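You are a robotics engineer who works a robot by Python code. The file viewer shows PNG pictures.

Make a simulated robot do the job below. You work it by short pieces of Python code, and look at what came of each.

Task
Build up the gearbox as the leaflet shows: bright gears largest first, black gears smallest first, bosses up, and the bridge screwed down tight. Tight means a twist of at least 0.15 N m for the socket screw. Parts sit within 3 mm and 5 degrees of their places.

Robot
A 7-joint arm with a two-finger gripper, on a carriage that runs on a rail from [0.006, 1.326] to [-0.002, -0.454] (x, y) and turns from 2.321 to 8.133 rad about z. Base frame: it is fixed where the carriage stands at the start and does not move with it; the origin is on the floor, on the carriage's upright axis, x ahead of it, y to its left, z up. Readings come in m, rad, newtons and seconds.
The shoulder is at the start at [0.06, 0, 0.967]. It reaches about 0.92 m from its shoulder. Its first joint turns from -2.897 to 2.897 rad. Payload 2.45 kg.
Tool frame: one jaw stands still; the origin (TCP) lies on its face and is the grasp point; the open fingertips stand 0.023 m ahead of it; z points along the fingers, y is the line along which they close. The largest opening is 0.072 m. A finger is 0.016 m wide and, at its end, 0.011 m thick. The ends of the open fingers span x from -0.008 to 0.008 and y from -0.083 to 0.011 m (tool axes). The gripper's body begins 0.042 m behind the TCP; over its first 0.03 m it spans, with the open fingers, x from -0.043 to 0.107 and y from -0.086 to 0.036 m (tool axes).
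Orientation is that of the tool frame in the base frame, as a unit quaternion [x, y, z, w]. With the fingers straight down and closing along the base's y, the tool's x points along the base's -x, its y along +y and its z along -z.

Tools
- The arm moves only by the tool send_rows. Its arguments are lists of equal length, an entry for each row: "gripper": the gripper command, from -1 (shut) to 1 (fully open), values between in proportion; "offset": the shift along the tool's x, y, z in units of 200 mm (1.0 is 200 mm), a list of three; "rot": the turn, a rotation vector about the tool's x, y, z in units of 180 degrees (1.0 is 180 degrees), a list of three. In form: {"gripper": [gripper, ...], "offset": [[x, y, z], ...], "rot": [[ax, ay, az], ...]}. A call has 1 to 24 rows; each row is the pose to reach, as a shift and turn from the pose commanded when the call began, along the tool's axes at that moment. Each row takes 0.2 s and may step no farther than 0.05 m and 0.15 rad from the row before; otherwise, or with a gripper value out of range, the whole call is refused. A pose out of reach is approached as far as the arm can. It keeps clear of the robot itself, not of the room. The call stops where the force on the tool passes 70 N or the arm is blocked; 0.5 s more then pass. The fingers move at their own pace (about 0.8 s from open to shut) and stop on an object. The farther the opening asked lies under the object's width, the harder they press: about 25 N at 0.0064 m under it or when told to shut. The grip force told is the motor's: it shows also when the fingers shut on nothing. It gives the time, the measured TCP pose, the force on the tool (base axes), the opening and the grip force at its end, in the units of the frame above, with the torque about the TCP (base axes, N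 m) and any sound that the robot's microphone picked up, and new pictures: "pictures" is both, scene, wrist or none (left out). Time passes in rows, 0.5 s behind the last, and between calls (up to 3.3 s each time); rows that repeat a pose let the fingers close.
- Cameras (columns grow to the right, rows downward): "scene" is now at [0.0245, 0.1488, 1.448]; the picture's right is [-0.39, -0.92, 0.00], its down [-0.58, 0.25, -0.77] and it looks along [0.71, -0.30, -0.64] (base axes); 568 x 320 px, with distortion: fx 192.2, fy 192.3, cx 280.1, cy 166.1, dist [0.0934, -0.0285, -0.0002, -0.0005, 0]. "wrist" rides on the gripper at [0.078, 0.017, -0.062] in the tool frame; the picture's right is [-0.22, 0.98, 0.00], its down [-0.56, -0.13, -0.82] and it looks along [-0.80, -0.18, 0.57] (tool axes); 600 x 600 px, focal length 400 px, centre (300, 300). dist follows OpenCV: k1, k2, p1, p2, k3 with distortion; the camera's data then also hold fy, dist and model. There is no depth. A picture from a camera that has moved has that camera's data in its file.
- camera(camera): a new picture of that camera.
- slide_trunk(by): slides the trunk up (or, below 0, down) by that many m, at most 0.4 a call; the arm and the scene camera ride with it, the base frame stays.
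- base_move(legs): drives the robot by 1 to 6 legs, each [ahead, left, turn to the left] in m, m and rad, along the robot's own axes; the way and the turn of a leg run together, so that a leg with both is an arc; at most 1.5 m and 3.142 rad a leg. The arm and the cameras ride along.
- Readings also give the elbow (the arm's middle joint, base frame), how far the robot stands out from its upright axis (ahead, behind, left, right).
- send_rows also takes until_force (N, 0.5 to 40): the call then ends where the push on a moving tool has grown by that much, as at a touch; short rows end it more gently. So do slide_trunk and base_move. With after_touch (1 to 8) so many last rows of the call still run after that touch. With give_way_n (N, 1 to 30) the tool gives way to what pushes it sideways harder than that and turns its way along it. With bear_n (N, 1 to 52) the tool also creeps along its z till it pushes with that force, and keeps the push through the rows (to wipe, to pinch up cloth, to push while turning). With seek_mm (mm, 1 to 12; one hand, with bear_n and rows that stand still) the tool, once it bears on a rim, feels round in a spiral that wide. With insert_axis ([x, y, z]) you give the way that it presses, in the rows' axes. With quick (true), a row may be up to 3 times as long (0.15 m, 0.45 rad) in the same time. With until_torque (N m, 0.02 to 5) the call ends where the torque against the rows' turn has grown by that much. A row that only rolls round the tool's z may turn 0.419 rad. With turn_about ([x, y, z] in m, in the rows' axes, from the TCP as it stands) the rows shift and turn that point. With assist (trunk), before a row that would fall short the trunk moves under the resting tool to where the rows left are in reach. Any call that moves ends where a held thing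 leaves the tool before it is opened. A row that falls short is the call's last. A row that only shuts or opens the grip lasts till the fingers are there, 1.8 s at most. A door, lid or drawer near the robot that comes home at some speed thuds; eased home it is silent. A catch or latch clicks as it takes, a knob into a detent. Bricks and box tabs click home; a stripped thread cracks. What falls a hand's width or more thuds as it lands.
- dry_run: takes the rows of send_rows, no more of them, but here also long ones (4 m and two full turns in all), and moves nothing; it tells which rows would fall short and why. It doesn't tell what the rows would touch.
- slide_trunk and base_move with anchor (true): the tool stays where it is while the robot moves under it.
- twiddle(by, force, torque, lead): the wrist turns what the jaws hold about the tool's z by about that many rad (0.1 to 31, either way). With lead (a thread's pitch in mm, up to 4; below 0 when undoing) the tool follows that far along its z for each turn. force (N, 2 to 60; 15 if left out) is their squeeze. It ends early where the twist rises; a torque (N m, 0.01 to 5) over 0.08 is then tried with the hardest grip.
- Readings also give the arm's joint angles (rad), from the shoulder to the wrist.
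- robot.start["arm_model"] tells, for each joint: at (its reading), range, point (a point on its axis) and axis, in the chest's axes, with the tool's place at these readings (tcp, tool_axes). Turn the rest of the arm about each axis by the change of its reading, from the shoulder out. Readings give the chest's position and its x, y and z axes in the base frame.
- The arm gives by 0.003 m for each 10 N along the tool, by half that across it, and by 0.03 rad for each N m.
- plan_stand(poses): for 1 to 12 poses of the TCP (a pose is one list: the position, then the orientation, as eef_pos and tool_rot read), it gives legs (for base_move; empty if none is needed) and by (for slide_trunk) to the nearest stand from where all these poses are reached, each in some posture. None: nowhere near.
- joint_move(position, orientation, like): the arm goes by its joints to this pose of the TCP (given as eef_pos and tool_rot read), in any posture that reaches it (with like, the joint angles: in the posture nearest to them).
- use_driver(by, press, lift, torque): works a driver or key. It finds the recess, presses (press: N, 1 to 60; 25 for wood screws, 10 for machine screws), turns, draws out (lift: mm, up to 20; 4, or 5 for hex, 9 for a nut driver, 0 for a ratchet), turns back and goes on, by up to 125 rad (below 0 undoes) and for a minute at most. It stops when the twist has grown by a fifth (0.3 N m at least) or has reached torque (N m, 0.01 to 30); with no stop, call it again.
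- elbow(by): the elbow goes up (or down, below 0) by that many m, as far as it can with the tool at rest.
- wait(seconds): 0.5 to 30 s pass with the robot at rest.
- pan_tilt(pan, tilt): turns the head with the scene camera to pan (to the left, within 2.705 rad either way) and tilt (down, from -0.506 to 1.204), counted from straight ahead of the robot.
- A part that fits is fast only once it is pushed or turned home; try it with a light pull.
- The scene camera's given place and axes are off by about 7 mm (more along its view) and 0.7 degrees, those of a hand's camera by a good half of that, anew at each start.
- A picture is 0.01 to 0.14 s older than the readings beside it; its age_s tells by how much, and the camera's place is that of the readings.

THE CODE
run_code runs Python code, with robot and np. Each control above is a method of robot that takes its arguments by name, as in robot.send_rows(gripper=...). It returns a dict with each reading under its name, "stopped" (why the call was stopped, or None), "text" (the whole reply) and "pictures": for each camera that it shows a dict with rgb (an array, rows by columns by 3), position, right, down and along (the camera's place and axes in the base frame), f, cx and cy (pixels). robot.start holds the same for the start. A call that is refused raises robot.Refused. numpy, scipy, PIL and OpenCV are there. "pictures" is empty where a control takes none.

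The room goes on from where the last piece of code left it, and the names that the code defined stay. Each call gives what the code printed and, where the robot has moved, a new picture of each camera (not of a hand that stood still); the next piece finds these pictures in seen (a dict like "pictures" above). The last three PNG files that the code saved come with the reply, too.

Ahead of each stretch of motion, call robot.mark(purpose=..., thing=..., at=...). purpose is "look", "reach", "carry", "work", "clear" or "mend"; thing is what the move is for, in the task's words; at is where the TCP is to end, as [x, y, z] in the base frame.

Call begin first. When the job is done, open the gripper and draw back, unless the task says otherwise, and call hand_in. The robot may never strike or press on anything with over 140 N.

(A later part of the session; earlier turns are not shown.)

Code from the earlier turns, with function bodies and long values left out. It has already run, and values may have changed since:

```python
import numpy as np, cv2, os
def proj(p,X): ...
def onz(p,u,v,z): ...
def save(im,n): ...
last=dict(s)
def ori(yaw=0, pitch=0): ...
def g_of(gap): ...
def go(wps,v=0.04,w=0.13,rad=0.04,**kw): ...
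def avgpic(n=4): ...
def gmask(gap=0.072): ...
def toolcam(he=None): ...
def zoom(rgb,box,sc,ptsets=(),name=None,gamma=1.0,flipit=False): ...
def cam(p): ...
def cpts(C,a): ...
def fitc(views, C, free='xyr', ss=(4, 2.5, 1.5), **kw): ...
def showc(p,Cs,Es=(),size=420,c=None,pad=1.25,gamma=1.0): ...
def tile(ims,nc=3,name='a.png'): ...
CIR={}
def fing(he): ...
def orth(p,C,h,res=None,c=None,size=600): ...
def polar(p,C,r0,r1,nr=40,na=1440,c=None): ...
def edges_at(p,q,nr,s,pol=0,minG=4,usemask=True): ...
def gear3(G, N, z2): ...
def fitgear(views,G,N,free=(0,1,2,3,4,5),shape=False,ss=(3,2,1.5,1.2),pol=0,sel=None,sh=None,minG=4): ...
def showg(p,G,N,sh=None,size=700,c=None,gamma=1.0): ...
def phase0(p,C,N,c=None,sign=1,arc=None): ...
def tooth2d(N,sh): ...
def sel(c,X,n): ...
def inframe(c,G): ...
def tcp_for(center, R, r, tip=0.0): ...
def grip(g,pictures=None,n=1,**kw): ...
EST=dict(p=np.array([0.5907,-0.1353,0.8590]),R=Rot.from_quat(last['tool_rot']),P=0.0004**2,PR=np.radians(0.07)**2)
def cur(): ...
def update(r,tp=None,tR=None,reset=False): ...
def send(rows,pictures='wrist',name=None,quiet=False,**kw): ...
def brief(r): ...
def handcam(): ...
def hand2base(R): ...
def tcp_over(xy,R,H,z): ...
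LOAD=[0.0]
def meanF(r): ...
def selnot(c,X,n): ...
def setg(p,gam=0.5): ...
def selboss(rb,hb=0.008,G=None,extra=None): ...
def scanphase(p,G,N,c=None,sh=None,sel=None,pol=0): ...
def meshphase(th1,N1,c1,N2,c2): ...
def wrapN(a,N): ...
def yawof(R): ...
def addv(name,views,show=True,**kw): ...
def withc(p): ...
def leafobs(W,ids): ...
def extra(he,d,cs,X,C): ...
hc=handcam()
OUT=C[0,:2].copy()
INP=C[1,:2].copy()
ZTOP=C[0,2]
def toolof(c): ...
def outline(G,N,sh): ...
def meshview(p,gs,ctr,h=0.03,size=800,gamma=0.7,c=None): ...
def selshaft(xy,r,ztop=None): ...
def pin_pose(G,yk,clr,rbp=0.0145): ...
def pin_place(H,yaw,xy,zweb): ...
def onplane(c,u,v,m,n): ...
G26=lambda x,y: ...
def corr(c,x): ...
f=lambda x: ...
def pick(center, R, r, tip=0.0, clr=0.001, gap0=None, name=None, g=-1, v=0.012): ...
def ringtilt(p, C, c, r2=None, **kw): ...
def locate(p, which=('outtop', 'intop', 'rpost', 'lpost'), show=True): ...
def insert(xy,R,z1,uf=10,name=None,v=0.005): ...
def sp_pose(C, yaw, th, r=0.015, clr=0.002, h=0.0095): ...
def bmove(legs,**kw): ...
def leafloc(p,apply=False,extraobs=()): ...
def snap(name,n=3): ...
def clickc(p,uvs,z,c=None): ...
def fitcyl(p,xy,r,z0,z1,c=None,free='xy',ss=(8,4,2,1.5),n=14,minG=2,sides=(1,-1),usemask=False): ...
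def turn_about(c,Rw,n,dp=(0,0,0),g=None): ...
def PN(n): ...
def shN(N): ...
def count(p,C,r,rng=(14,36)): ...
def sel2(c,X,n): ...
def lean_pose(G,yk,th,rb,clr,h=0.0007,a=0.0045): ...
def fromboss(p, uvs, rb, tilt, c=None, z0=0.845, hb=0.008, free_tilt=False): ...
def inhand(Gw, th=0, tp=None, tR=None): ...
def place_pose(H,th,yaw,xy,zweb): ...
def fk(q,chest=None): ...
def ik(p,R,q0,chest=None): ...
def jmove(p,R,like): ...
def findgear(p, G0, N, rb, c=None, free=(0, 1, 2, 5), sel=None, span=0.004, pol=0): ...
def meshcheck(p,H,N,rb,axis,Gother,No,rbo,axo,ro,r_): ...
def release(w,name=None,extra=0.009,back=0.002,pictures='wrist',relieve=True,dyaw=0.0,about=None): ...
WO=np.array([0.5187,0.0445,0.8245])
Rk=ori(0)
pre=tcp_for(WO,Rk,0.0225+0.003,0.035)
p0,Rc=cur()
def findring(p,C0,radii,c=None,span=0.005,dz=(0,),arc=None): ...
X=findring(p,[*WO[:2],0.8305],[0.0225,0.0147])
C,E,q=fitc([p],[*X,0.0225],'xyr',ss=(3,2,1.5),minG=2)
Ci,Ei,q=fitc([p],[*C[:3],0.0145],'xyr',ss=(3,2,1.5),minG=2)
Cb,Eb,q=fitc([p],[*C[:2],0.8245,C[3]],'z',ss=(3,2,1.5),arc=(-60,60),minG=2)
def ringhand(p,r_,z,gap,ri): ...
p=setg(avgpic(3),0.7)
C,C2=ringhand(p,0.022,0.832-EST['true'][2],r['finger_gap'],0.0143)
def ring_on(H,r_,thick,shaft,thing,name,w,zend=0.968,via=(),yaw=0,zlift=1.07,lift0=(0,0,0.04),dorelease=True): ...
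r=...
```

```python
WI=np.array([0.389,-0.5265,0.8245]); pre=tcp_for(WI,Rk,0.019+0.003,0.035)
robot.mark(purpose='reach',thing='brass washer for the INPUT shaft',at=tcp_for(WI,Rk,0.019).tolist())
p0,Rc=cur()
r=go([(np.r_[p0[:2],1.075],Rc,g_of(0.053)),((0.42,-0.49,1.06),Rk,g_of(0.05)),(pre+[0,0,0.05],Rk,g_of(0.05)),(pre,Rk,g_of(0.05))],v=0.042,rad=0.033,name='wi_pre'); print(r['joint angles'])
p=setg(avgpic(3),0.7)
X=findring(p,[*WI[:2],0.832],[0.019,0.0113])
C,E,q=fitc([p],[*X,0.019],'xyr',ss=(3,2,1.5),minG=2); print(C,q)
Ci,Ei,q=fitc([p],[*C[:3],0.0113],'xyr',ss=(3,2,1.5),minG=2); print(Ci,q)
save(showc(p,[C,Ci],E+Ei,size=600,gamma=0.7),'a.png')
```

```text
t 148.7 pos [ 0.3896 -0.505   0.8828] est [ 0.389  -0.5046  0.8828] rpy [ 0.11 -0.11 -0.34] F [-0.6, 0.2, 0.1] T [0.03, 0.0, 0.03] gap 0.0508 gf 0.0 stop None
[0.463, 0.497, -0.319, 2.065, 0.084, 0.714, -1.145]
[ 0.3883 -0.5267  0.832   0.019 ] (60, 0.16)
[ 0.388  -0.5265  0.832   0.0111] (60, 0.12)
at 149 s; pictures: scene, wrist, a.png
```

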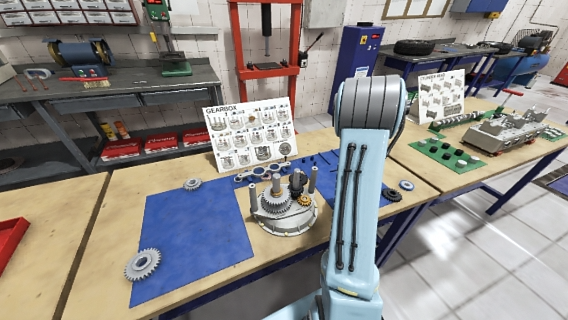

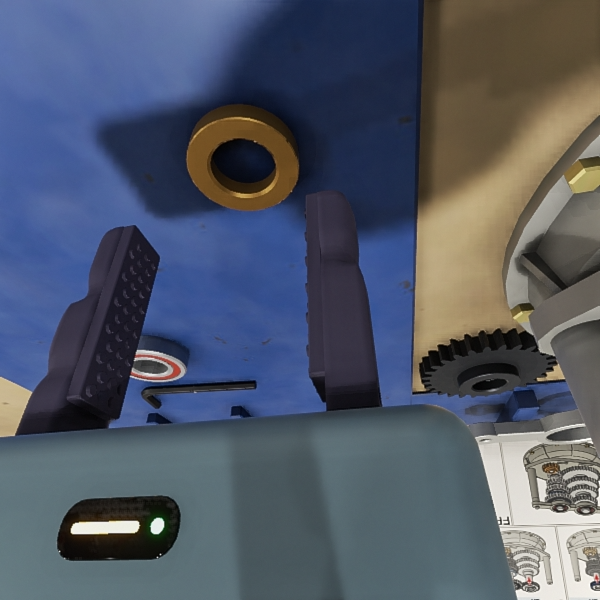

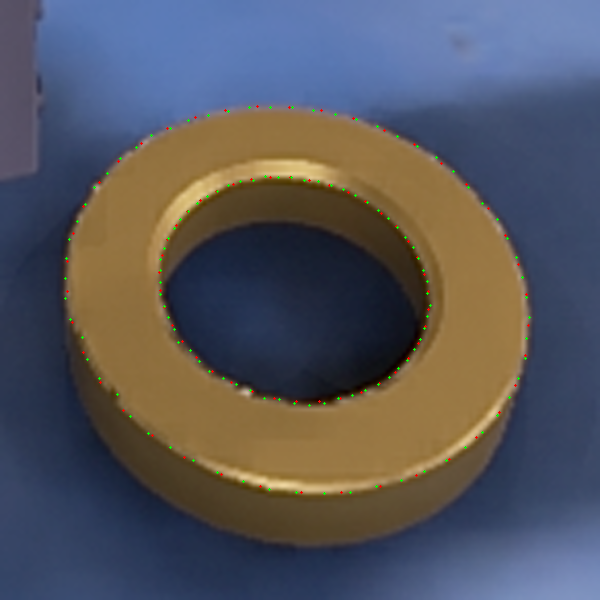

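```python
r=pick([C[0],C[1],0.8255],Rk,0.019,name='wi_g')
p=setg(avgpic(3),0.7); C,C2=ringhand(p,0.019,0.832-EST['true'][2],r['finger_gap'],0.0112)
if abs(C2[0])<0.002 and abs(C2[2]-C[2])<0.001:
    LOAD[0]=0.5
    r=ring_on((C[:3]+C2[:3])/2,0.019,0.008,'in','brass washer for the INPUT shaft','wi',0.038,via=[((0.405,-0.48,1.065),ori(0))])
```

```text
t 150.2 pos [ 0.3889 -0.5067  0.851 ] est [ 0.3885 -0.5067  0.85  ] rpy [ 0.23 -0.12  0.34] F [0.0, -0.2, 0.0] T [0.01, 0.01, 0.03] gap 0.0467 gf 0.3 stop None
t 150.8 pos [ 0.3888 -0.5067  0.8509] est [ 0.3884 -0.5068  0.85  ] rpy [ 0.23 -0.    0.34] F [-0.9, 0.1, -0.2] T [-0.02, 0.05, 0.0] gap 0.0369 gf 24.7 stop None
   | mean force: [-0.1, -0.03, -0.21]
at z [ 0.0005 -0.0186 -0.018   0.019 ] (36, 0.13) | known r [ 0.0006 -0.0186 -0.0182  0.019 ] | by gap [ 0.0004 -0.0186 -0.0179] 0.01894574240286053
t 153.6 pos [ 0.4681 -0.3133  1.037 ] est [ 0.4678 -0.314   1.0372] rpy [-0.11  0.11  0.11] F [-0.6, -0.4, -0.6] T [0.01, 0.01, 0.02] gap 0.0369 gf 24.6 stop None
[0.037, 0.22, -0.225, 1.908, -0.276, 1.199, -0.613]
ring in hand [ 0.0007 -0.0188 -0.0178] [0.5817 1.3445] (36, 0.16)
outtop xy@z [ 0.2 -0. ] xyz [ 0.5  0.1 -0.3] (56, 0.14)
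rpost xy@z [0.1 0.2] xyz [-0.   0.4  0.2] (60, 0.18)
t 157.0 pos [ 0.4669 -0.3168  0.9676] est [ 0.4674 -0.3167  0.968 ] rpy [-0.11  0.    0.23] F [1.2, 2.7, 0.4] T [0.05, -0.01, 0.04] gap 0.0369 gf 25.2 stop None
   | mean force: [1.09, 2.95, 0.18]
t 158.6 pos [ 0.4679 -0.3151  0.9679] est [ 0.4675 -0.3145  0.968 ] rpy [0.   0.23 0.23] F [0.0, -0.1, -0.3] T [-0.01, 0.02, 0.02] gap 0.0471 gf 0.0 stop None
at 159 s; pictures: scene, wrist, a.png, b.png
```

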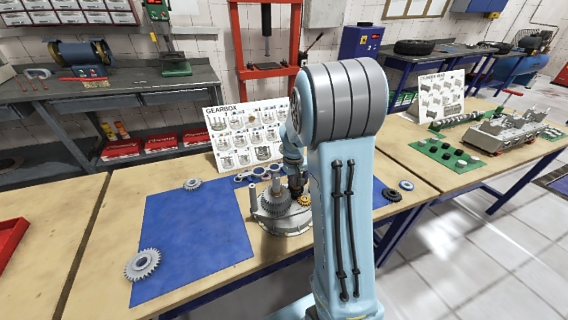

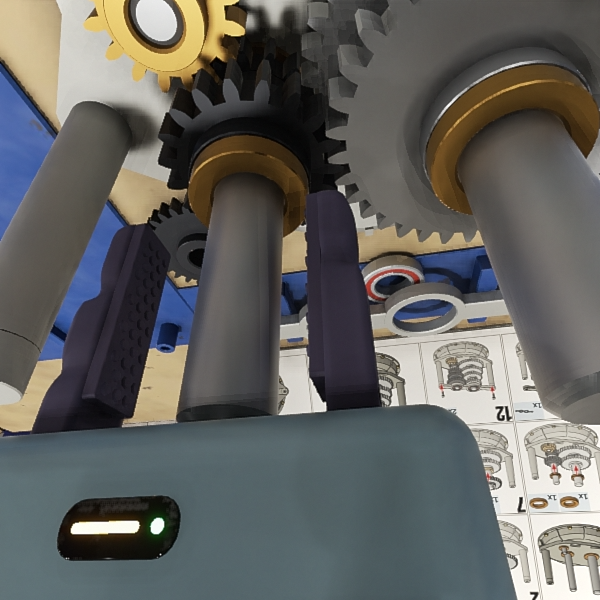

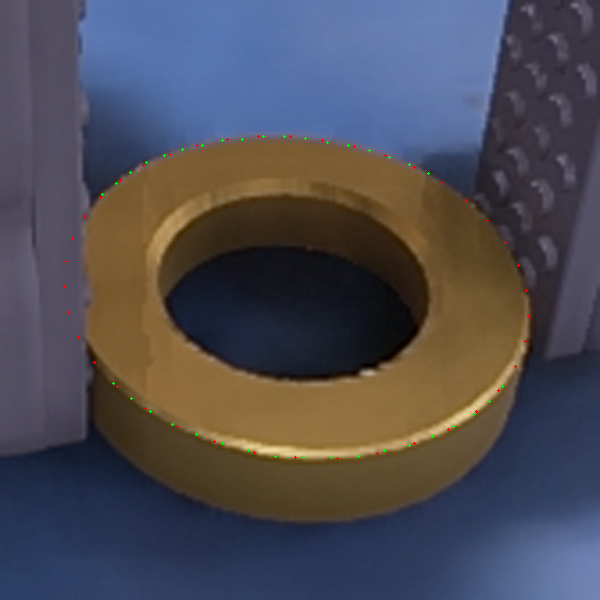

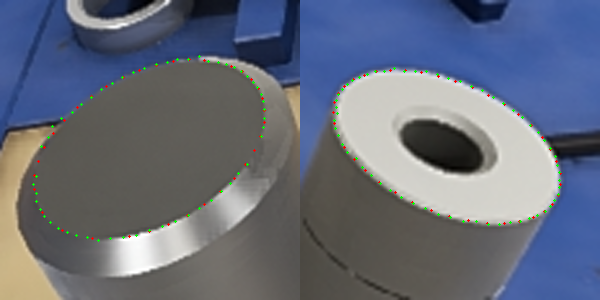

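```python
p=setg(avgpic(2),0.8)
for xy,r_ in((OUT,0.022),(INP,0.019)): print(fitc([p],[*xy,0.935,r_],'xyz',ss=(3,2,1.5),arc=(-100,100),minG=2)[::2])
K3=np.array([0.3575,-0.7285,0.8365]); pre=tcp_for(K3,Rk,0.02+0.004,0.035)
robot.mark(purpose='reach',thing='third black gear',at=tcp_for(K3,Rk,0.02).tolist())
p0,Rc=cur()
r=go([(np.r_[p0[:2],1.075],Rc,g_of(0.047)),((0.39,-0.60,1.04),Rk,g_of(0.054)),(pre+[0,0,0.05],Rk,g_of(0.054)),(pre,Rk,g_of(0.054))],v=0.042,rad=0.033,name='k3_pre'); print(r['joint angles'])
p=setg(avgpic(5),0.5)
X=findring(p,[*K3[:2],0.8445],[0.0198,0.0113]); print(X)
ims=[]
for N in (23,24,25):
    G=findgear(p,np.r_[X[:2],0.8365,0,0,0],N,0.02,span=0.001); ims.append(showg(p,G,N,shN(N),gamma=0.5,size=500))
tile(ims,3)
```

```text
(array([ 0.4676, -0.2564,  0.9357,  0.022 ]), (45, 0.27))
(array([ 0.467 , -0.3336,  0.9359,  0.019 ]), (42, 0.25))
t 162.3 pos [ 0.3554 -0.7044  0.8962] est [ 0.3558 -0.7047  0.8955] rpy [ 0.    0.   -0.23] F [-0.2, 0.3, -0.3] T [0.03, 0.01, -0.01] gap 0.0541 gf 0.0 stop None
[0.794, 0.731, -0.367, 1.55, 0.017, 1.073, -1.545]
[ 0.3555 -0.7325  0.8445]
gear 23 [ 0.3562 -0.7328  0.8362] [ 0.    0.   -0.78] (172, 0.26) score 5.23
gear 24 [ 0.3554 -0.7318  0.8354] [ 0.    0.   12.41] (137, 0.46) score 4.49
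gear 25 [ 0.3545 -0.7319  0.8345] [ 0.   0.  11.5] (127, 0.46) score 2.88
at 162 s; pictures: scene, wrist, a.png
```

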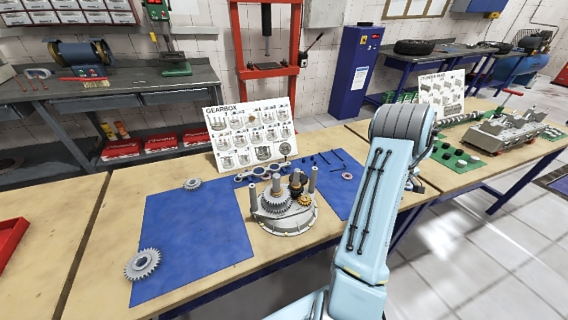

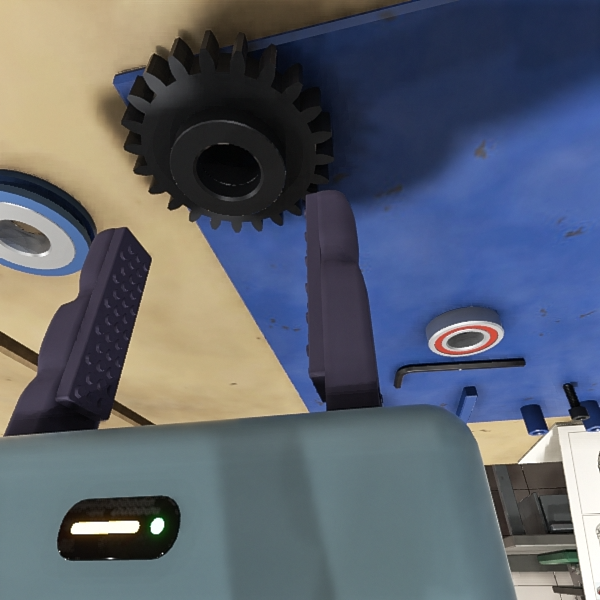

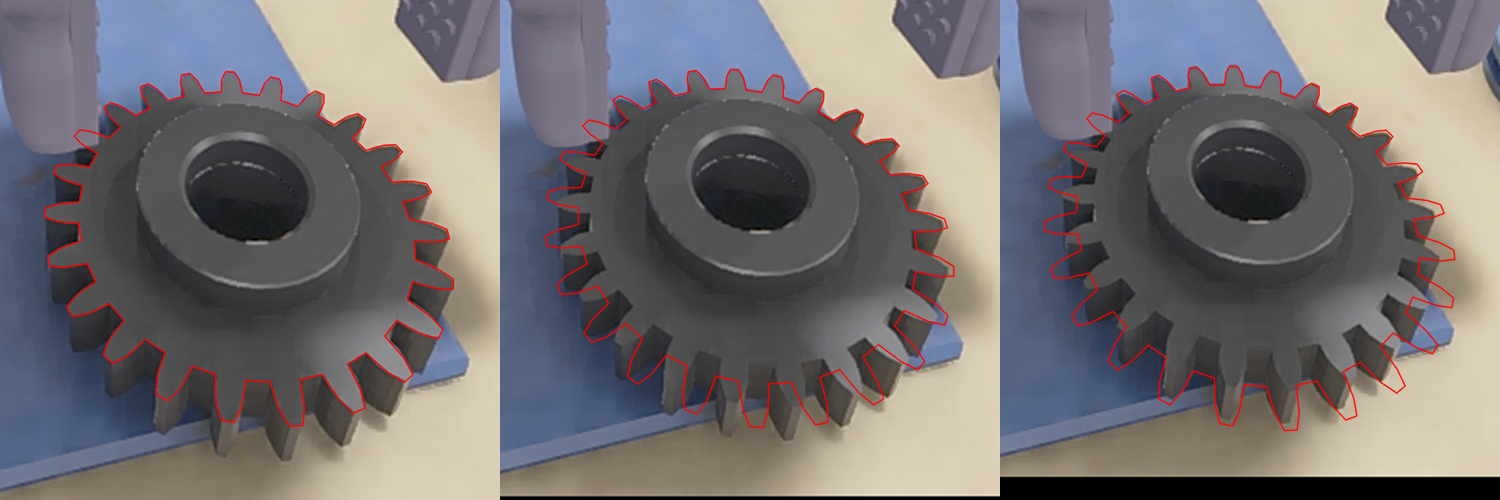

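```python
GK3=findgear(p,np.r_[X[:2],0.8365,0,0,0],23,0.02,span=0.001)
def gear_grab(G,N,rb,R,name,gam=0.5):
    r=pick(G,R,rb,tip=0.0003,name=name+'_g')
    p=setg(avgpic(5),gam); H0=inhand(G); H0[1]=-r['finger_gap']/2
    H,_,D,q=fitgear([(p,hc)],H0,N,sh=shN(N),ss=(4,3,2,1.5),sel=selboss(rb),minG=1.5); print('pred',H0[:3],np.degrees(H0[5]),'hand',H[:3],np.degrees(H[3:]),q)
    save(showg(p,H,N,shN(N),c=hc,gamma=gam,size=500),'a.png')
    ok=np.linalg.norm(H[:3]-H0[:3])<0.002 and np.abs(H[3:5]).max()<0.02 and q[1]<0.4
    return H,ok
def gear_hover(H,N,rb,shaft,yaw,thing,name,zweb,via=(),gam=0.5,lift0=(0,0,0.04)):
    xy=OUT if shaft=='out' else INP; H=H.copy(); H[3:5]=0
    hv,Rp=place_pose(H,0,yaw,xy,ZTOP+0.018)
    robot.mark(purpose='carry',thing=thing,at=[*hv[:2],zweb-H[2]]); p0,Rc=cur()
    go([(p0+np.array(lift0),Rc)]+list(via)+[(hv+[0,0,0.02],Rp),(hv,Rp)],v=0.04,rad=0.035,name=name+'_h'); print(last['joint angles'])
    p=setg(avgpic(4),gam)
    H2,_,D,q=fitgear([(p,hc)],H,N,sh=shN(N),ss=(4,3,2,1.5),sel=selboss(rb),minG=1.5); print('hand',H2[:3],np.degrees(H2[3:]),q)
    setg(p,0.8); offs=locate(p,('intop','lpost') if shaft=='out' else ('outtop','rpost')); off=np.mean(offs,0)
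    ok=np.linalg.norm(H2[:3]-H[:3])<0.0015 and np.abs(H2[3:5]).max()<0.025 and np.linalg.norm(off)<0.0025
    H2[3:5]=0
    return H2,xy+off,ok
H,ok=gear_grab(GK3,23,0.02,Rk,'k3')
if ok:
    LOAD[0]=3.2
    H,xy,ok=gear_hover(H,23,0.02,'in',0,'third black gear','k3',0.9478,via=[((0.40,-0.56,1.07),ori(0))])
    if ok:
        tg,Rp=place_pose(H,0,0,xy,0.9478); r=insert(tg[:2],Rp,tg[2],name='k3_in',uf=10)
```

```text
gear 23 [ 0.3562 -0.7328  0.8362] [ 0.    0.   -0.78] (172, 0.26) score 5.23
t 163.6 pos [ 0.3564 -0.7103  0.8605] est [ 0.3563 -0.7113  0.8605] rpy [-0.    0.11 -0.11] F [-0.1, 0.9, -0.3] T [-0.02, -0.01, 0.03] gap 0.0494 gf 0.0 stop None
t 164.4 pos [ 0.3563 -0.7104  0.8606] est [ 0.3562 -0.7113  0.8605] rpy [-0.    0.11 -0.23] F [-0.1, 0.8, -1.3] T [0.14, 0.01, 0.04] gap 0.0397 gf 24.4 stop None
   | mean force: [-0.43, -0.09, 0.35]
pred [ 0.0002 -0.0198 -0.0243] -0.6501257091945706 hand [-0.0004 -0.0197 -0.0244] [ 0.0732  0.1475 -0.7258] (109, 0.21)
t 168.0 pos [ 0.4674 -0.316   1.0496] est [ 0.4675 -0.3158  1.0494] rpy [0.   0.   0.34] F [0.2, 0.3, -3.9] T [0.08, 0.04, 0.02] gap 0.0394 gf 24.8 stop None
[0.037, 0.206, -0.229, 1.888, -0.288, 1.239, -0.634]
hand [-0.0003 -0.0197 -0.0244] [ 0.0919  0.0703 -0.7259] (106, 0.23)
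outtop xy@z [ 0.8 -0.3] xyz [ 0.7 -0.4  0.1] (54, 0.19)
rpost xy@z [ 0.9 -1.1] xyz [ 0.4 -0.5  0.7] (60, 0.15)
t 171.8 pos [ 0.4686 -0.3166  0.9712] est [ 0.4691 -0.3162  0.9717] rpy [ 0.23  0.12 -0.46] F [-3.2, 1.2, -1.8] T [0.05, 0.05, -0.06] gap 0.0394 gf 25.0 stop None
   | mean force: [-4.3, 1.28, -3.08]
at 172 s; pictures: scene, wrist, a.png, b.png
```

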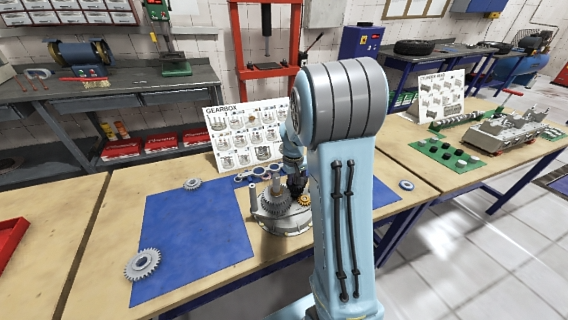

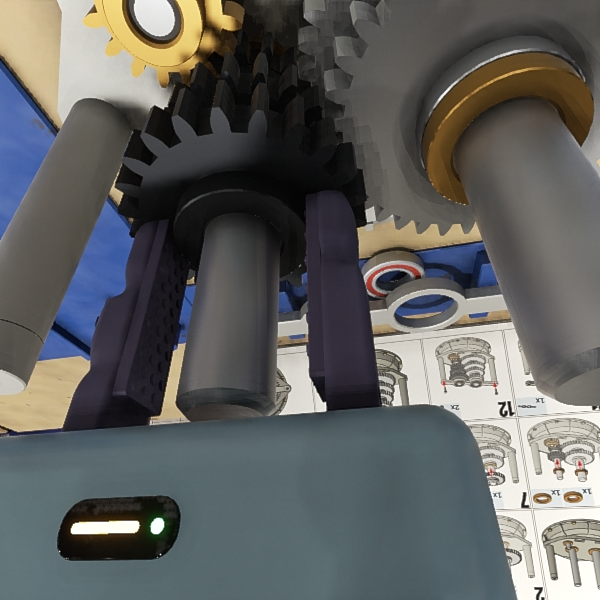

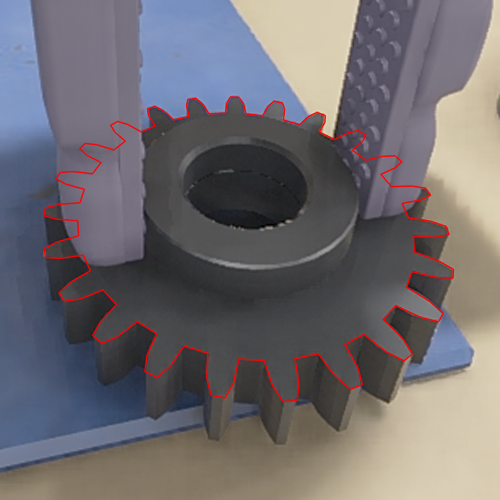

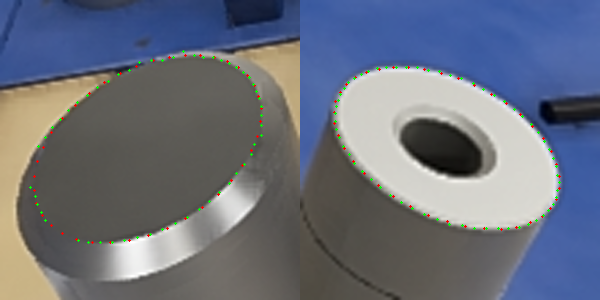

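```python
robot.mark(purpose='clear',thing='third black gear',at=[0.468,-0.314,1.06])
r=release(0.0395,'k3_rel')
def placed(p,xy,z,N,rb,rs,ph,gam=0.5,name='a.png'):
    setg(p,gam); sl=selboss(rb,extra=selshaft(xy,rs)); G=np.r_[xy,z,0,0,ph]
    G,_,D,q=fitgear([p],G,N,free=(0,1,2,5),sh=shN(N),ss=(5,3,2,1.5),sel=sl,minG=1.5); print('placed',N,G[:3],np.degrees(G[5]).round(2),q)
    save(showg(p,G,N,shN(N),gamma=gam,size=600),name); return G
GK3=placed(avgpic(5),INP,0.9475,23,0.02,0.011,H[5])
B3=np.array([0.4364,0.1821,0.8365]); pre=tcp_for(B3,Rk,0.023+0.004,0.035)
robot.mark(purpose='reach',thing='third bright gear',at=tcp_for(B3,Rk,0.023).tolist())
p0,Rc=cur()
r=go([(np.r_[p0[:2],1.075],Rc,g_of(0.05)),((0.45,0.02,1.06),Rk,g_of(0.058)),(pre+[0,0,0.05],Rk,g_of(0.06)),(pre,Rk,g_of(0.06))],v=0.044,rad=0.033,name='b3_pre'); print(r['joint angles'])
p=setg(avgpic(3),0.8)
G=findgear(p,np.r_[B3,0,0,0],29,0.023,free=(0,1,2,3,4,5))
save(showg(p,G,29,shN(29),gamma=0.8,size=600),'b.png')
```

```text
t 173.3 pos [ 0.4686 -0.3126  0.9721] est [ 0.4683 -0.3138  0.9719] rpy [-0.23  0.23 -0.23] F [-0.2, 0.2, 0.3] T [-0.02, 0.03, 0.0] gap 0.0487 gf 0.1 stop None
placed 23 [ 0.4678 -0.3352  0.9471] -1.75 (87, 0.24)
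t 177.3 pos [0.4358 0.2096 0.8933] est [0.4359 0.2092 0.8939] rpy [ 0.   -0.23  0.  ] F [-0.6, 0.6, -0.2] T [0.01, 0.01, 0.03] gap 0.0597 gf 0.1 stop None
[-0.808, 0.716, 0.063, 1.536, -0.337, 1.04, 0.616]
gear 29 [0.4363 0.1809 0.8356] [ 0.1  -0.08 -0.65] (206, 0.16) score 7.3
at 177 s; pictures: scene, wrist, a.png, b.png
```

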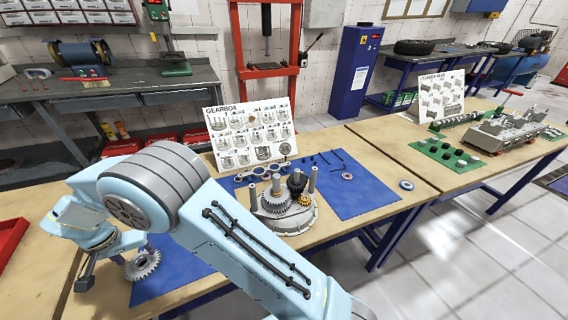

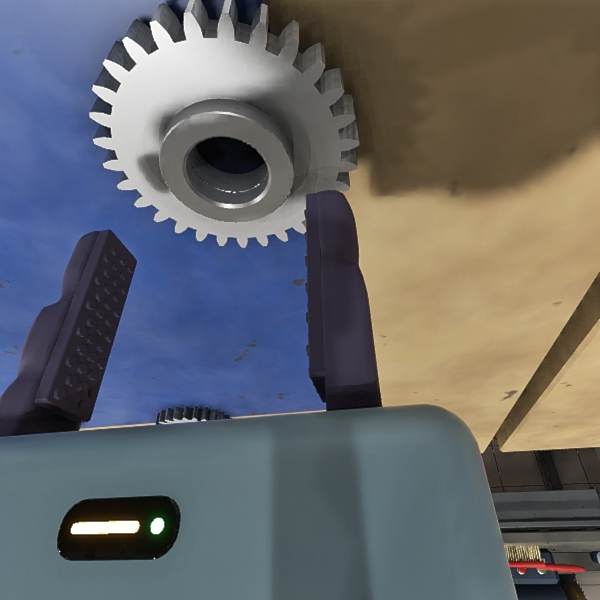

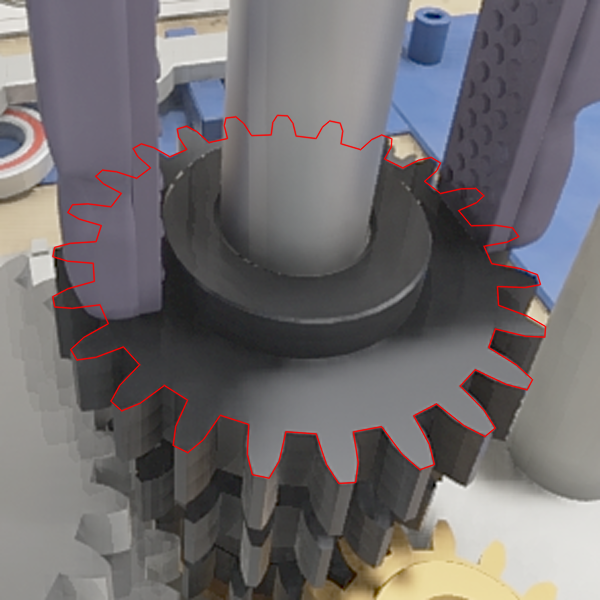

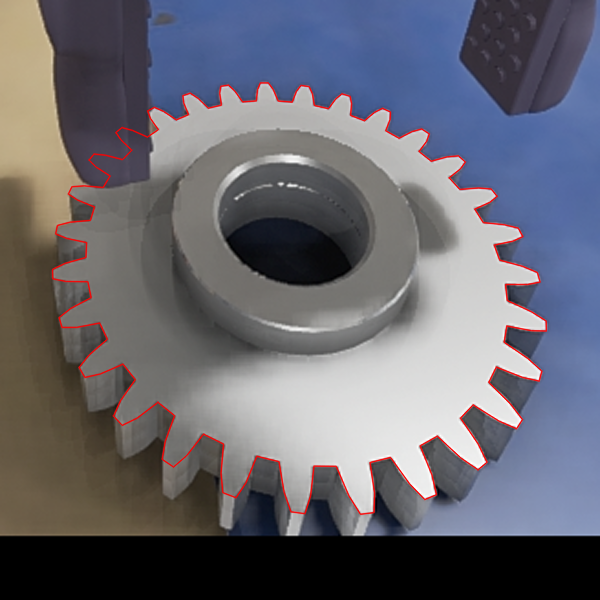

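```python
G[3:5]=0; H,ok=gear_grab(G,29,0.023,Rk,'b3',gam=0.8)
myaw=lambda H,Go,No,N:np.degrees(wrapN(meshphase(Go[5],No,INP,N,OUT)-H[5],N))
if ok:
    LOAD[0]=5.0; print('yaw',myaw(H,GK3,23,29))
    H,xy,ok=gear_hover(H,29,0.023,'out',myaw(H,GK3,23,29),'third bright gear','b3',0.9475,via=[((0.46,0.0,1.07),ori(0))],gam=0.8)
    if ok:
        tg,Rp=place_pose(H,0,myaw(H,GK3,23,29),xy,0.9473); r=insert(tg[:2],Rp,tg[2],name='b3_in',uf=10)
```

```text
t 178.7 pos [0.4357 0.2043 0.8605] est [0.4361 0.2047 0.86  ] rpy [ 0.   -0.23  0.  ] F [0.0, -0.9, 1.6] T [0.0, -0.01, 0.02] gap 0.0557 gf 0.1 stop None
t 179.9 pos [0.4362 0.2047 0.8604] est [0.4361 0.2047 0.8601] rpy [-0.11 -0.23  0.  ] F [-1.3, -1.9, 3.1] T [0.02, 0.0, 0.01] gap 0.0458 gf 24.7 stop None
   | mean force: [0.08, -0.93, 1.84]
pred [ 0.0001 -0.0229 -0.0248] -0.6494018767155629 hand [-0.0007 -0.0228 -0.024 ] [ 0.0439  0.1936 -0.6467] (165, 0.19)
yaw 1.7149761994575565
t 183.5 pos [ 0.4704 -0.2338  1.0479] est [ 0.4697 -0.2343  1.0486] rpy [0.12 0.11 1.6 ] F [0.2, -0.1, -5.6] T [0.09, 0.05, 0.0] gap 0.0458 gf 24.7 stop None
[-0.087, 0.185, -0.145, 1.913, -0.309, 1.232, -0.436]
hand [-0.0007 -0.0228 -0.024 ] [ 0.038   0.2362 -0.6582] (166, 0.2)
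intop xy@z [ 0.9 -0. ] xyz [ 1.6 -1.  -0.9] (49, 0.13)
lpost xy@z [1.  0.6] xyz [0.5 0.3 0.7] (57, 0.18)
t 187.3 pos [ 0.4686 -0.234   0.9722] est [ 0.4689 -0.2334  0.9716] rpy [-0.11  0.    1.72] F [-1.6, -3.5, -4.0] T [0.03, 0.03, -0.09] gap 0.0458 gf 24.9 stop None
   | mean force: [-2.25, -4.07, -3.97]
at 187 s; pictures: scene, wrist, a.png, b.png
```

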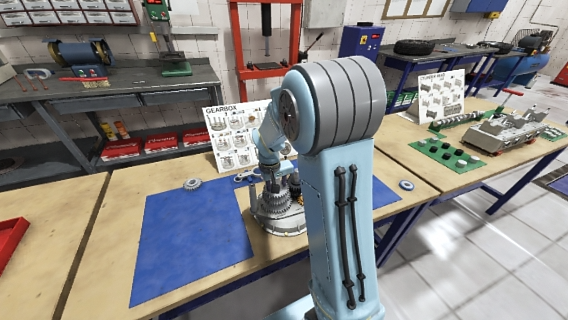

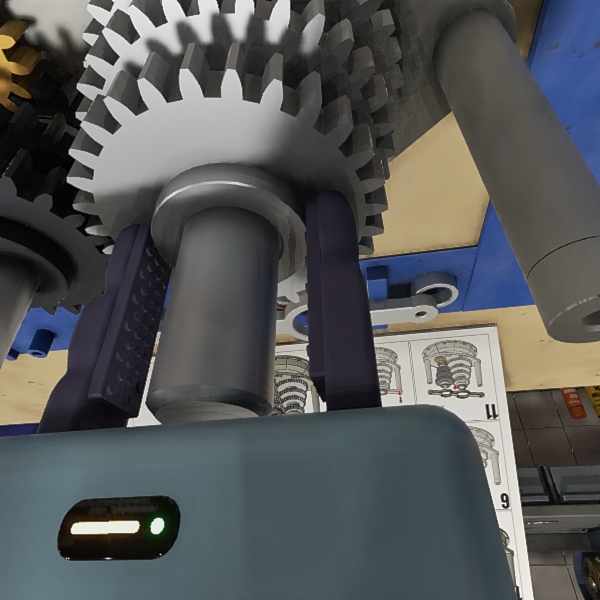

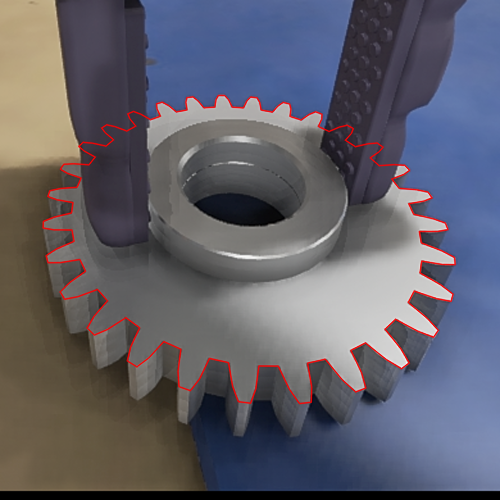

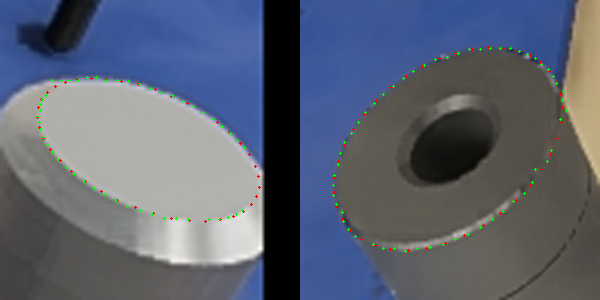

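```python
robot.mark(purpose='clear',thing='third bright gear',at=[0.468,-0.232,1.06])
r=release(0.046,'b3_rel')
GB3=placed(avgpic(3),OUT,0.9475,29,0.023,0.014,H[5]+np.radians(1.7),gam=0.8,name='c.png')
pa,pb,pc=setg(PN('b1_a'),1),setg(PN('k1_h'),1),setg(PN('b1_b'),1)
CS,E,q=fitc([(pa,dict(arc=(-120,120))),(pb,dict(arc=(-120,40))),(pc,dict(arc=(-100,30)))],[0.684,-0.156,0.8384,0.0148],'xyzr',ss=(3,2,1.5),pol=1); print('spacer bore',CS,q)
CSo,Eo,q=fitc([(pa,dict(arc=(-120,120))),(pb,dict(arc=(-120,40))),(pc,dict(arc=(-100,30)))],[*CS[:3],0.0185],'xyzr',ss=(3,2,1.5),pol=-1); print('spacer rim',CSo,q)
CE,Ee,q=fitc([(pa,dict(arc=(-120,120)))],[0.6904,-0.1721,0.851,0.014],'r',ss=(3,2,1.5),pol=-1); print('bridge end',CE,q)
CEb,Eb,q=fitc([(pa,dict(arc=(-70,70)))],[*CE[:2],0.839,CE[3]],'z',ss=(3,2,1.5)); print('bridge end bottom',CEb,q)
tile([showc(pa,[CS,CSo,CE,CEb],[E[0],Eo[0],Ee[0],Eb[0]],size=600),showc(pb,[CS,CSo,CE,CEb],[E[1],Eo[1]],size=600),showc(pc,[CS,CSo,CE,CEb],[E[2],Eo[2]],size=600),showc(PN('si_rel3'),[CIR['bearL'][0],CIR['brbig'][0]],size=600)],2)
zoom(PN('b1_g')['rgb'],(400,130,600,520),3,name='b.png',flipit=True);
```

```text
t 188.8 pos [ 0.4681 -0.233   0.9713] est [ 0.4684 -0.2325  0.9716] rpy [-0.   -0.23  1.83] F [0.4, 1.0, 0.3] T [-0.02, 0.0, 0.03] gap 0.055 gf 0.1 stop None
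placed 29 [ 0.4678 -0.2563  0.9474] 1.1 (130, 0.23)
spacer bore [ 0.6864 -0.1581  0.8366  0.0144] (144, 0.23)
spacer rim [ 0.6865 -0.1583  0.8367  0.0189] (146, 0.27)
bridge end [ 0.6904 -0.1721  0.851   0.0139] (57, 0.13)
bridge end bottom [ 0.6904 -0.1721  0.8394  0.0139] (60, 0.12)
at 189 s; pictures: scene, wrist, c.png, a.png, b.png
```

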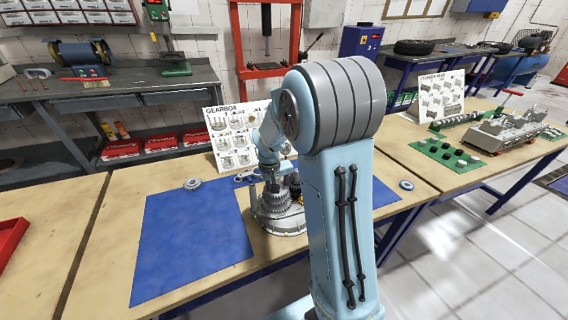

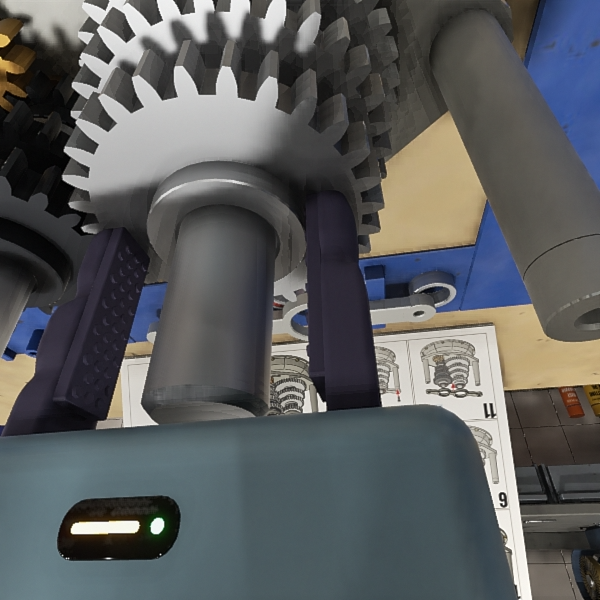

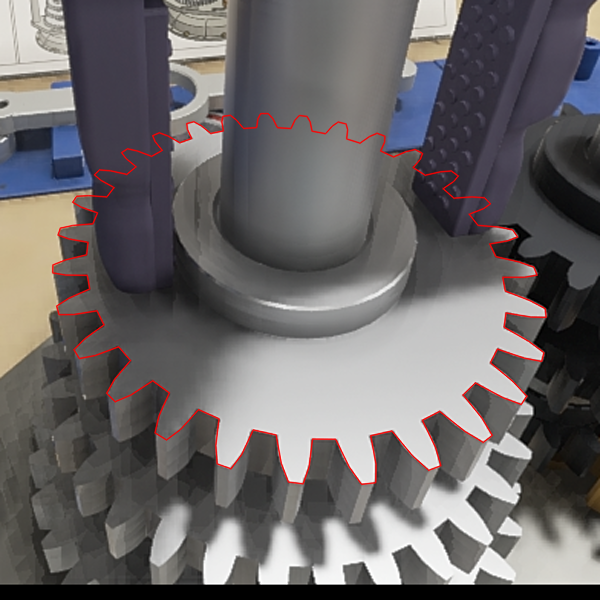

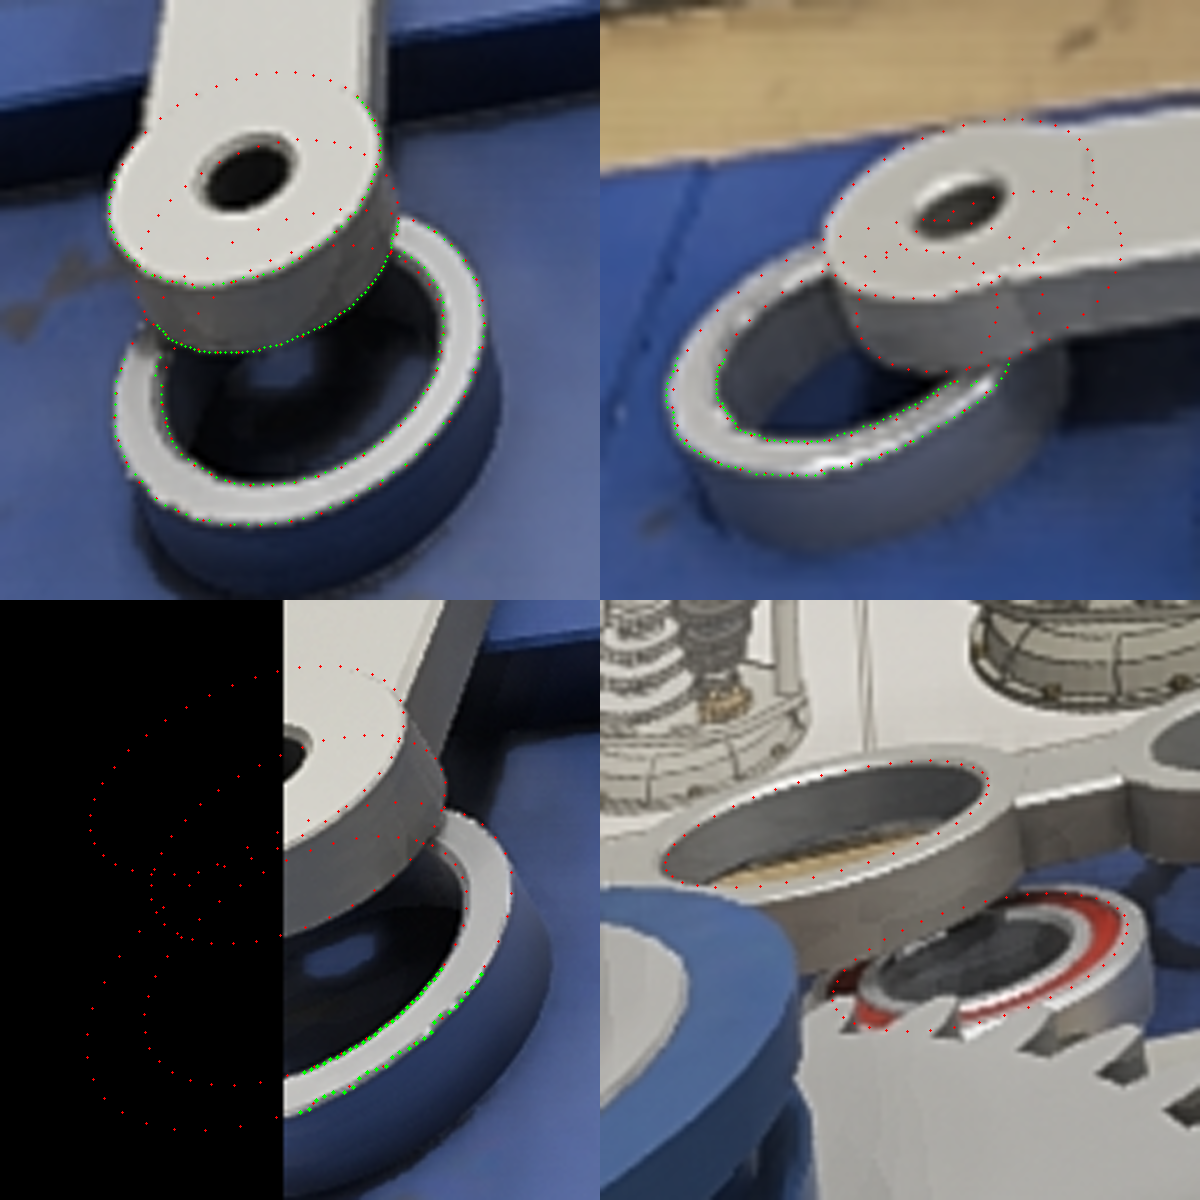

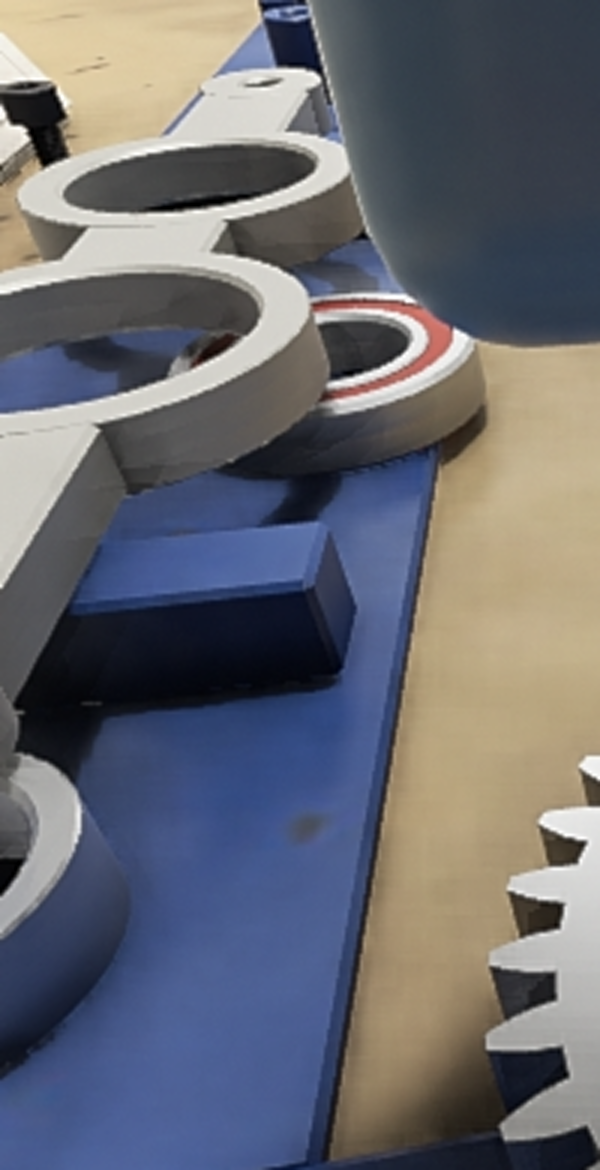

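```python
SO=np.array([0.6865,-0.1583,0.826]); Rs=ori(-74); pre=tcp_for(SO,Rs,0.019+0.003,0.038)
robot.mark(purpose='reach',thing='steel spacer for the OUTPUT shaft',at=tcp_for(SO,Rs,0.019).tolist())
p0,Rc=cur()
r=go([(np.r_[p0[:2],1.075],Rc,g_of(0.055)),((0.63,-0.16,1.05),ori(-55),g_of(0.05)),(pre+[0,0,0.05],Rs,g_of(0.05)),(pre,Rs,g_of(0.05))],v=0.04,rad=0.033,name='so_pre'); print(r['joint angles'])
p=setg(avgpic(3),0.8)
X=findring(p,[*SO[:2],0.8367],[0.0188,0.0144],span=0.003); print(X)
C,E,q=fitc([p],[*X,0.0189],'xyr',ss=(3,2,1.5),minG=2,arc=(-130,130)); print(C,q)
Ce,Ee,q=fitc([p],[0.6904,-0.1721,0.851,0.0139],'xy',ss=(6,3,2,1.5),minG=2,arc=(-120,120)); print(Ce,q)
save(showc(p,[C,Ce],E+Ee,size=700,gamma=0.7),'a.png')
```

```text
t 192.6 pos [ 0.7086 -0.1516  0.8853] est [ 0.7082 -0.1519  0.8857] rpy [ -0.3   -0.37 -73.9 ] F [0.4, -0.6, -0.5] T [0.0, 0.03, 0.02] gap 0.0494 gf 0.0 stop None
[-0.265, 0.949, -0.342, 1.119, -0.072, 1.325, 0.846]
[ 0.688  -0.1578  0.8367]
[ 0.6877 -0.1582  0.8367  0.0189] (56, 0.19)
[ 0.6916 -0.1725  0.851   0.0139] (60, 0.25)
at 193 s; pictures: scene, wrist, a.png
```

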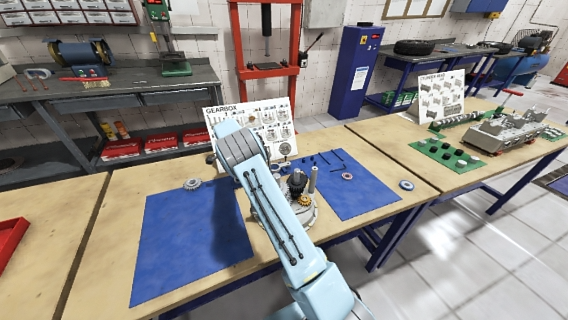

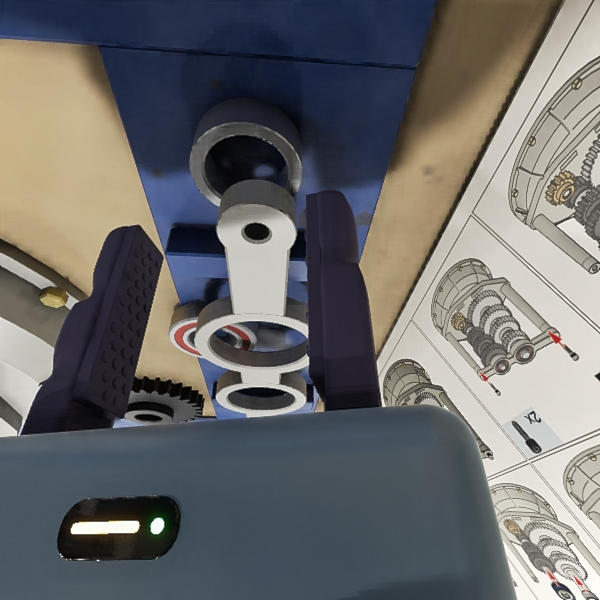

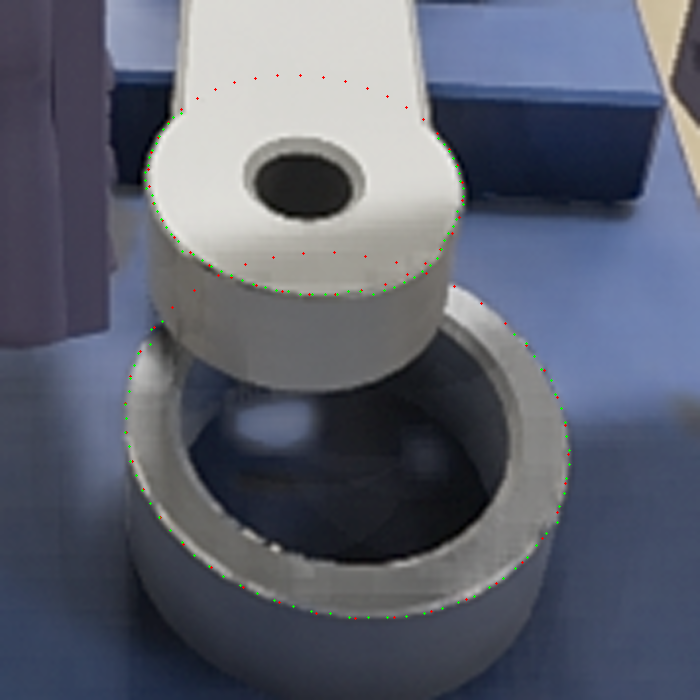

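```python
r=pick([C[0],C[1],0.8262],Rs,0.019,name='so_g')
if not r['stopped']:
    robot.mark(purpose='carry',thing='steel spacer for the OUTPUT shaft',at=[0.468,-0.238,0.98])
    p0,Rc=cur(); LOAD[0]=0.5
    r=go([(p0+Rc.apply([0.004,0,-0.0008]),Rc),(p0+Rc.apply([0.028,0,-0.001]),Rc)],v=0.006,rad=0.002,until_force=5,name='so_out')
    p=setg(avgpic(3),0.7); C,C2=ringhand(p,0.0189,0.8367+0.001-EST['true'][2],r['finger_gap'],0.0144)
    print(fitc([p],[0.6916,-0.1725,0.851,0.0139],'xy',ss=(6,3,2,1.5),minG=2,arc=(-120,120))[::2])
```

```text
t 193.9 pos [ 0.7066 -0.1519  0.8499] est [ 0.7068 -0.1524  0.8501] rpy [  0.09   0.07 -73.83] F [-0.5, -0.2, -0.1] T [0.0, -0.02, 0.01] gap 0.0471 gf 0.1 stop None
t 194.7 pos [ 0.7065 -0.1518  0.8501] est [ 0.7068 -0.1522  0.8502] rpy [  0.09   0.07 -73.83] F [-0.8, -0.2, 0.3] T [0.0, -0.04, 0.01] gap 0.0366 gf 24.4 stop None
   | mean force: [-0.19, -0.07, 0.05]
t 196.3 pos [ 0.7022 -0.14    0.8506] est [ 0.7027 -0.1396  0.8508] rpy [  0.14  -0.18 -73.74] F [0.4, -0.1, -0.1] T [0.01, 0.0, 0.03] gap 0.0362 gf 24.7 stop stopped in row 5: the force on the tool changed by as much as was asked; the commanded pose now lies on the row's line, as far along as the tool got
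   | stopped in row 5: the force on the tool changed by as much as was asked; the commanded pose now lies on the row's line, as far along as the tool got
at z [ 0.001  -0.0178 -0.0131  0.019 ] (24, 0.17) | known r [ 0.0004 -0.0176 -0.0125  0.0189] | by gap [ 0.0019 -0.0182 -0.0139] 0.019235074261918943
(array([ 0.6916, -0.1715,  0.851 ,  0.0139]), (41, 0.3))
at 196 s; pictures: scene, wrist, a.png
```

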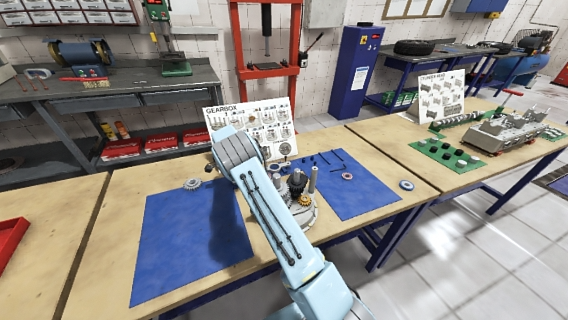

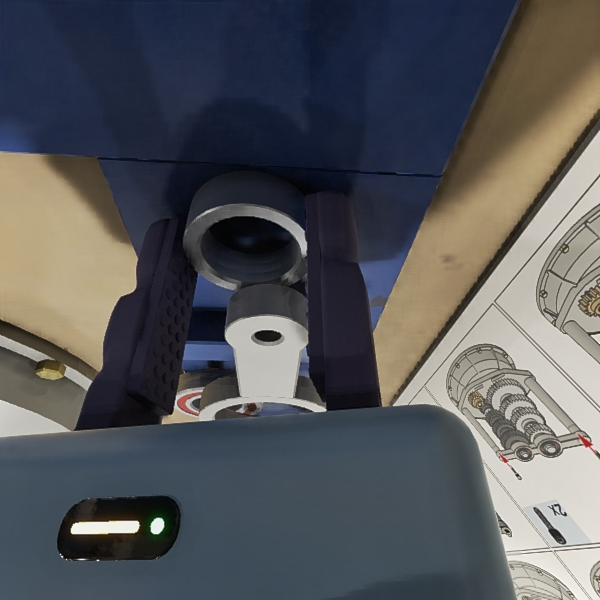

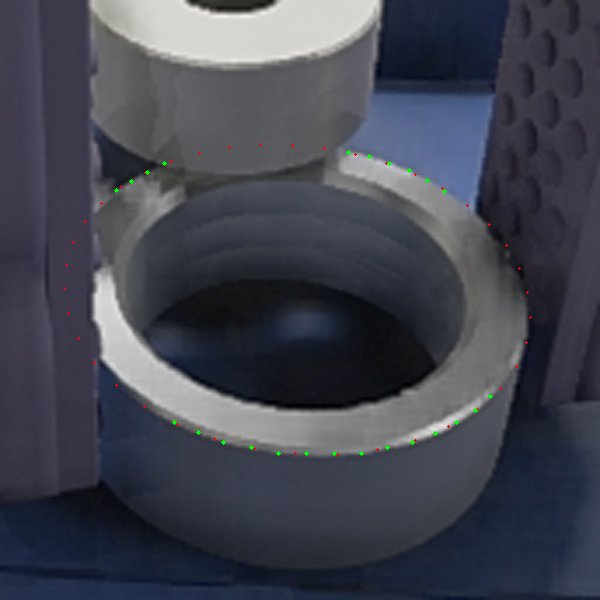

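```python
p0,Rc=cur()
r=go([(p0+[-0.003,-0.0008,0.0003],Rc),(p0+[-0.019,-0.0008,0.0005],Rc),(p0+[-0.022,0.001,0.008],Rc),(p0+[-0.026,0.004,0.025],Rc)],v=0.006,rad=0.002,until_force=5,name='so_out2')
p=setg(avgpic(4),0.6)
X=findring(p,[0.0005,-0.018,-0.013],[0.0188,0.0144],c=hc,span=0.002)
G,e,q=ringtilt(p,[*X,0.0189],hc,minG=1.5); print(G[:3],np.degrees(G[3:]),q)
save(showc(p,[[0,0,0,0.0189],[0,0,-0.014,0.019]],[e],c=inframe(hc,G),size=700,gamma=0.6),'a.png')
```

```text
t 198.8 pos [ 0.6761 -0.1363  0.8768] est [ 0.6765 -0.136   0.8765] rpy [  0.07   0.48 -73.9 ] F [0.2, -0.7, -0.4] T [0.01, -0.03, 0.0] gap 0.0362 gf 25.1 stop None
[ 0.0031 -0.0185 -0.0146] [ 0.2189 -0.9651] (32, 0.12)
at 199 s; pictures: scene, wrist, a.png
```

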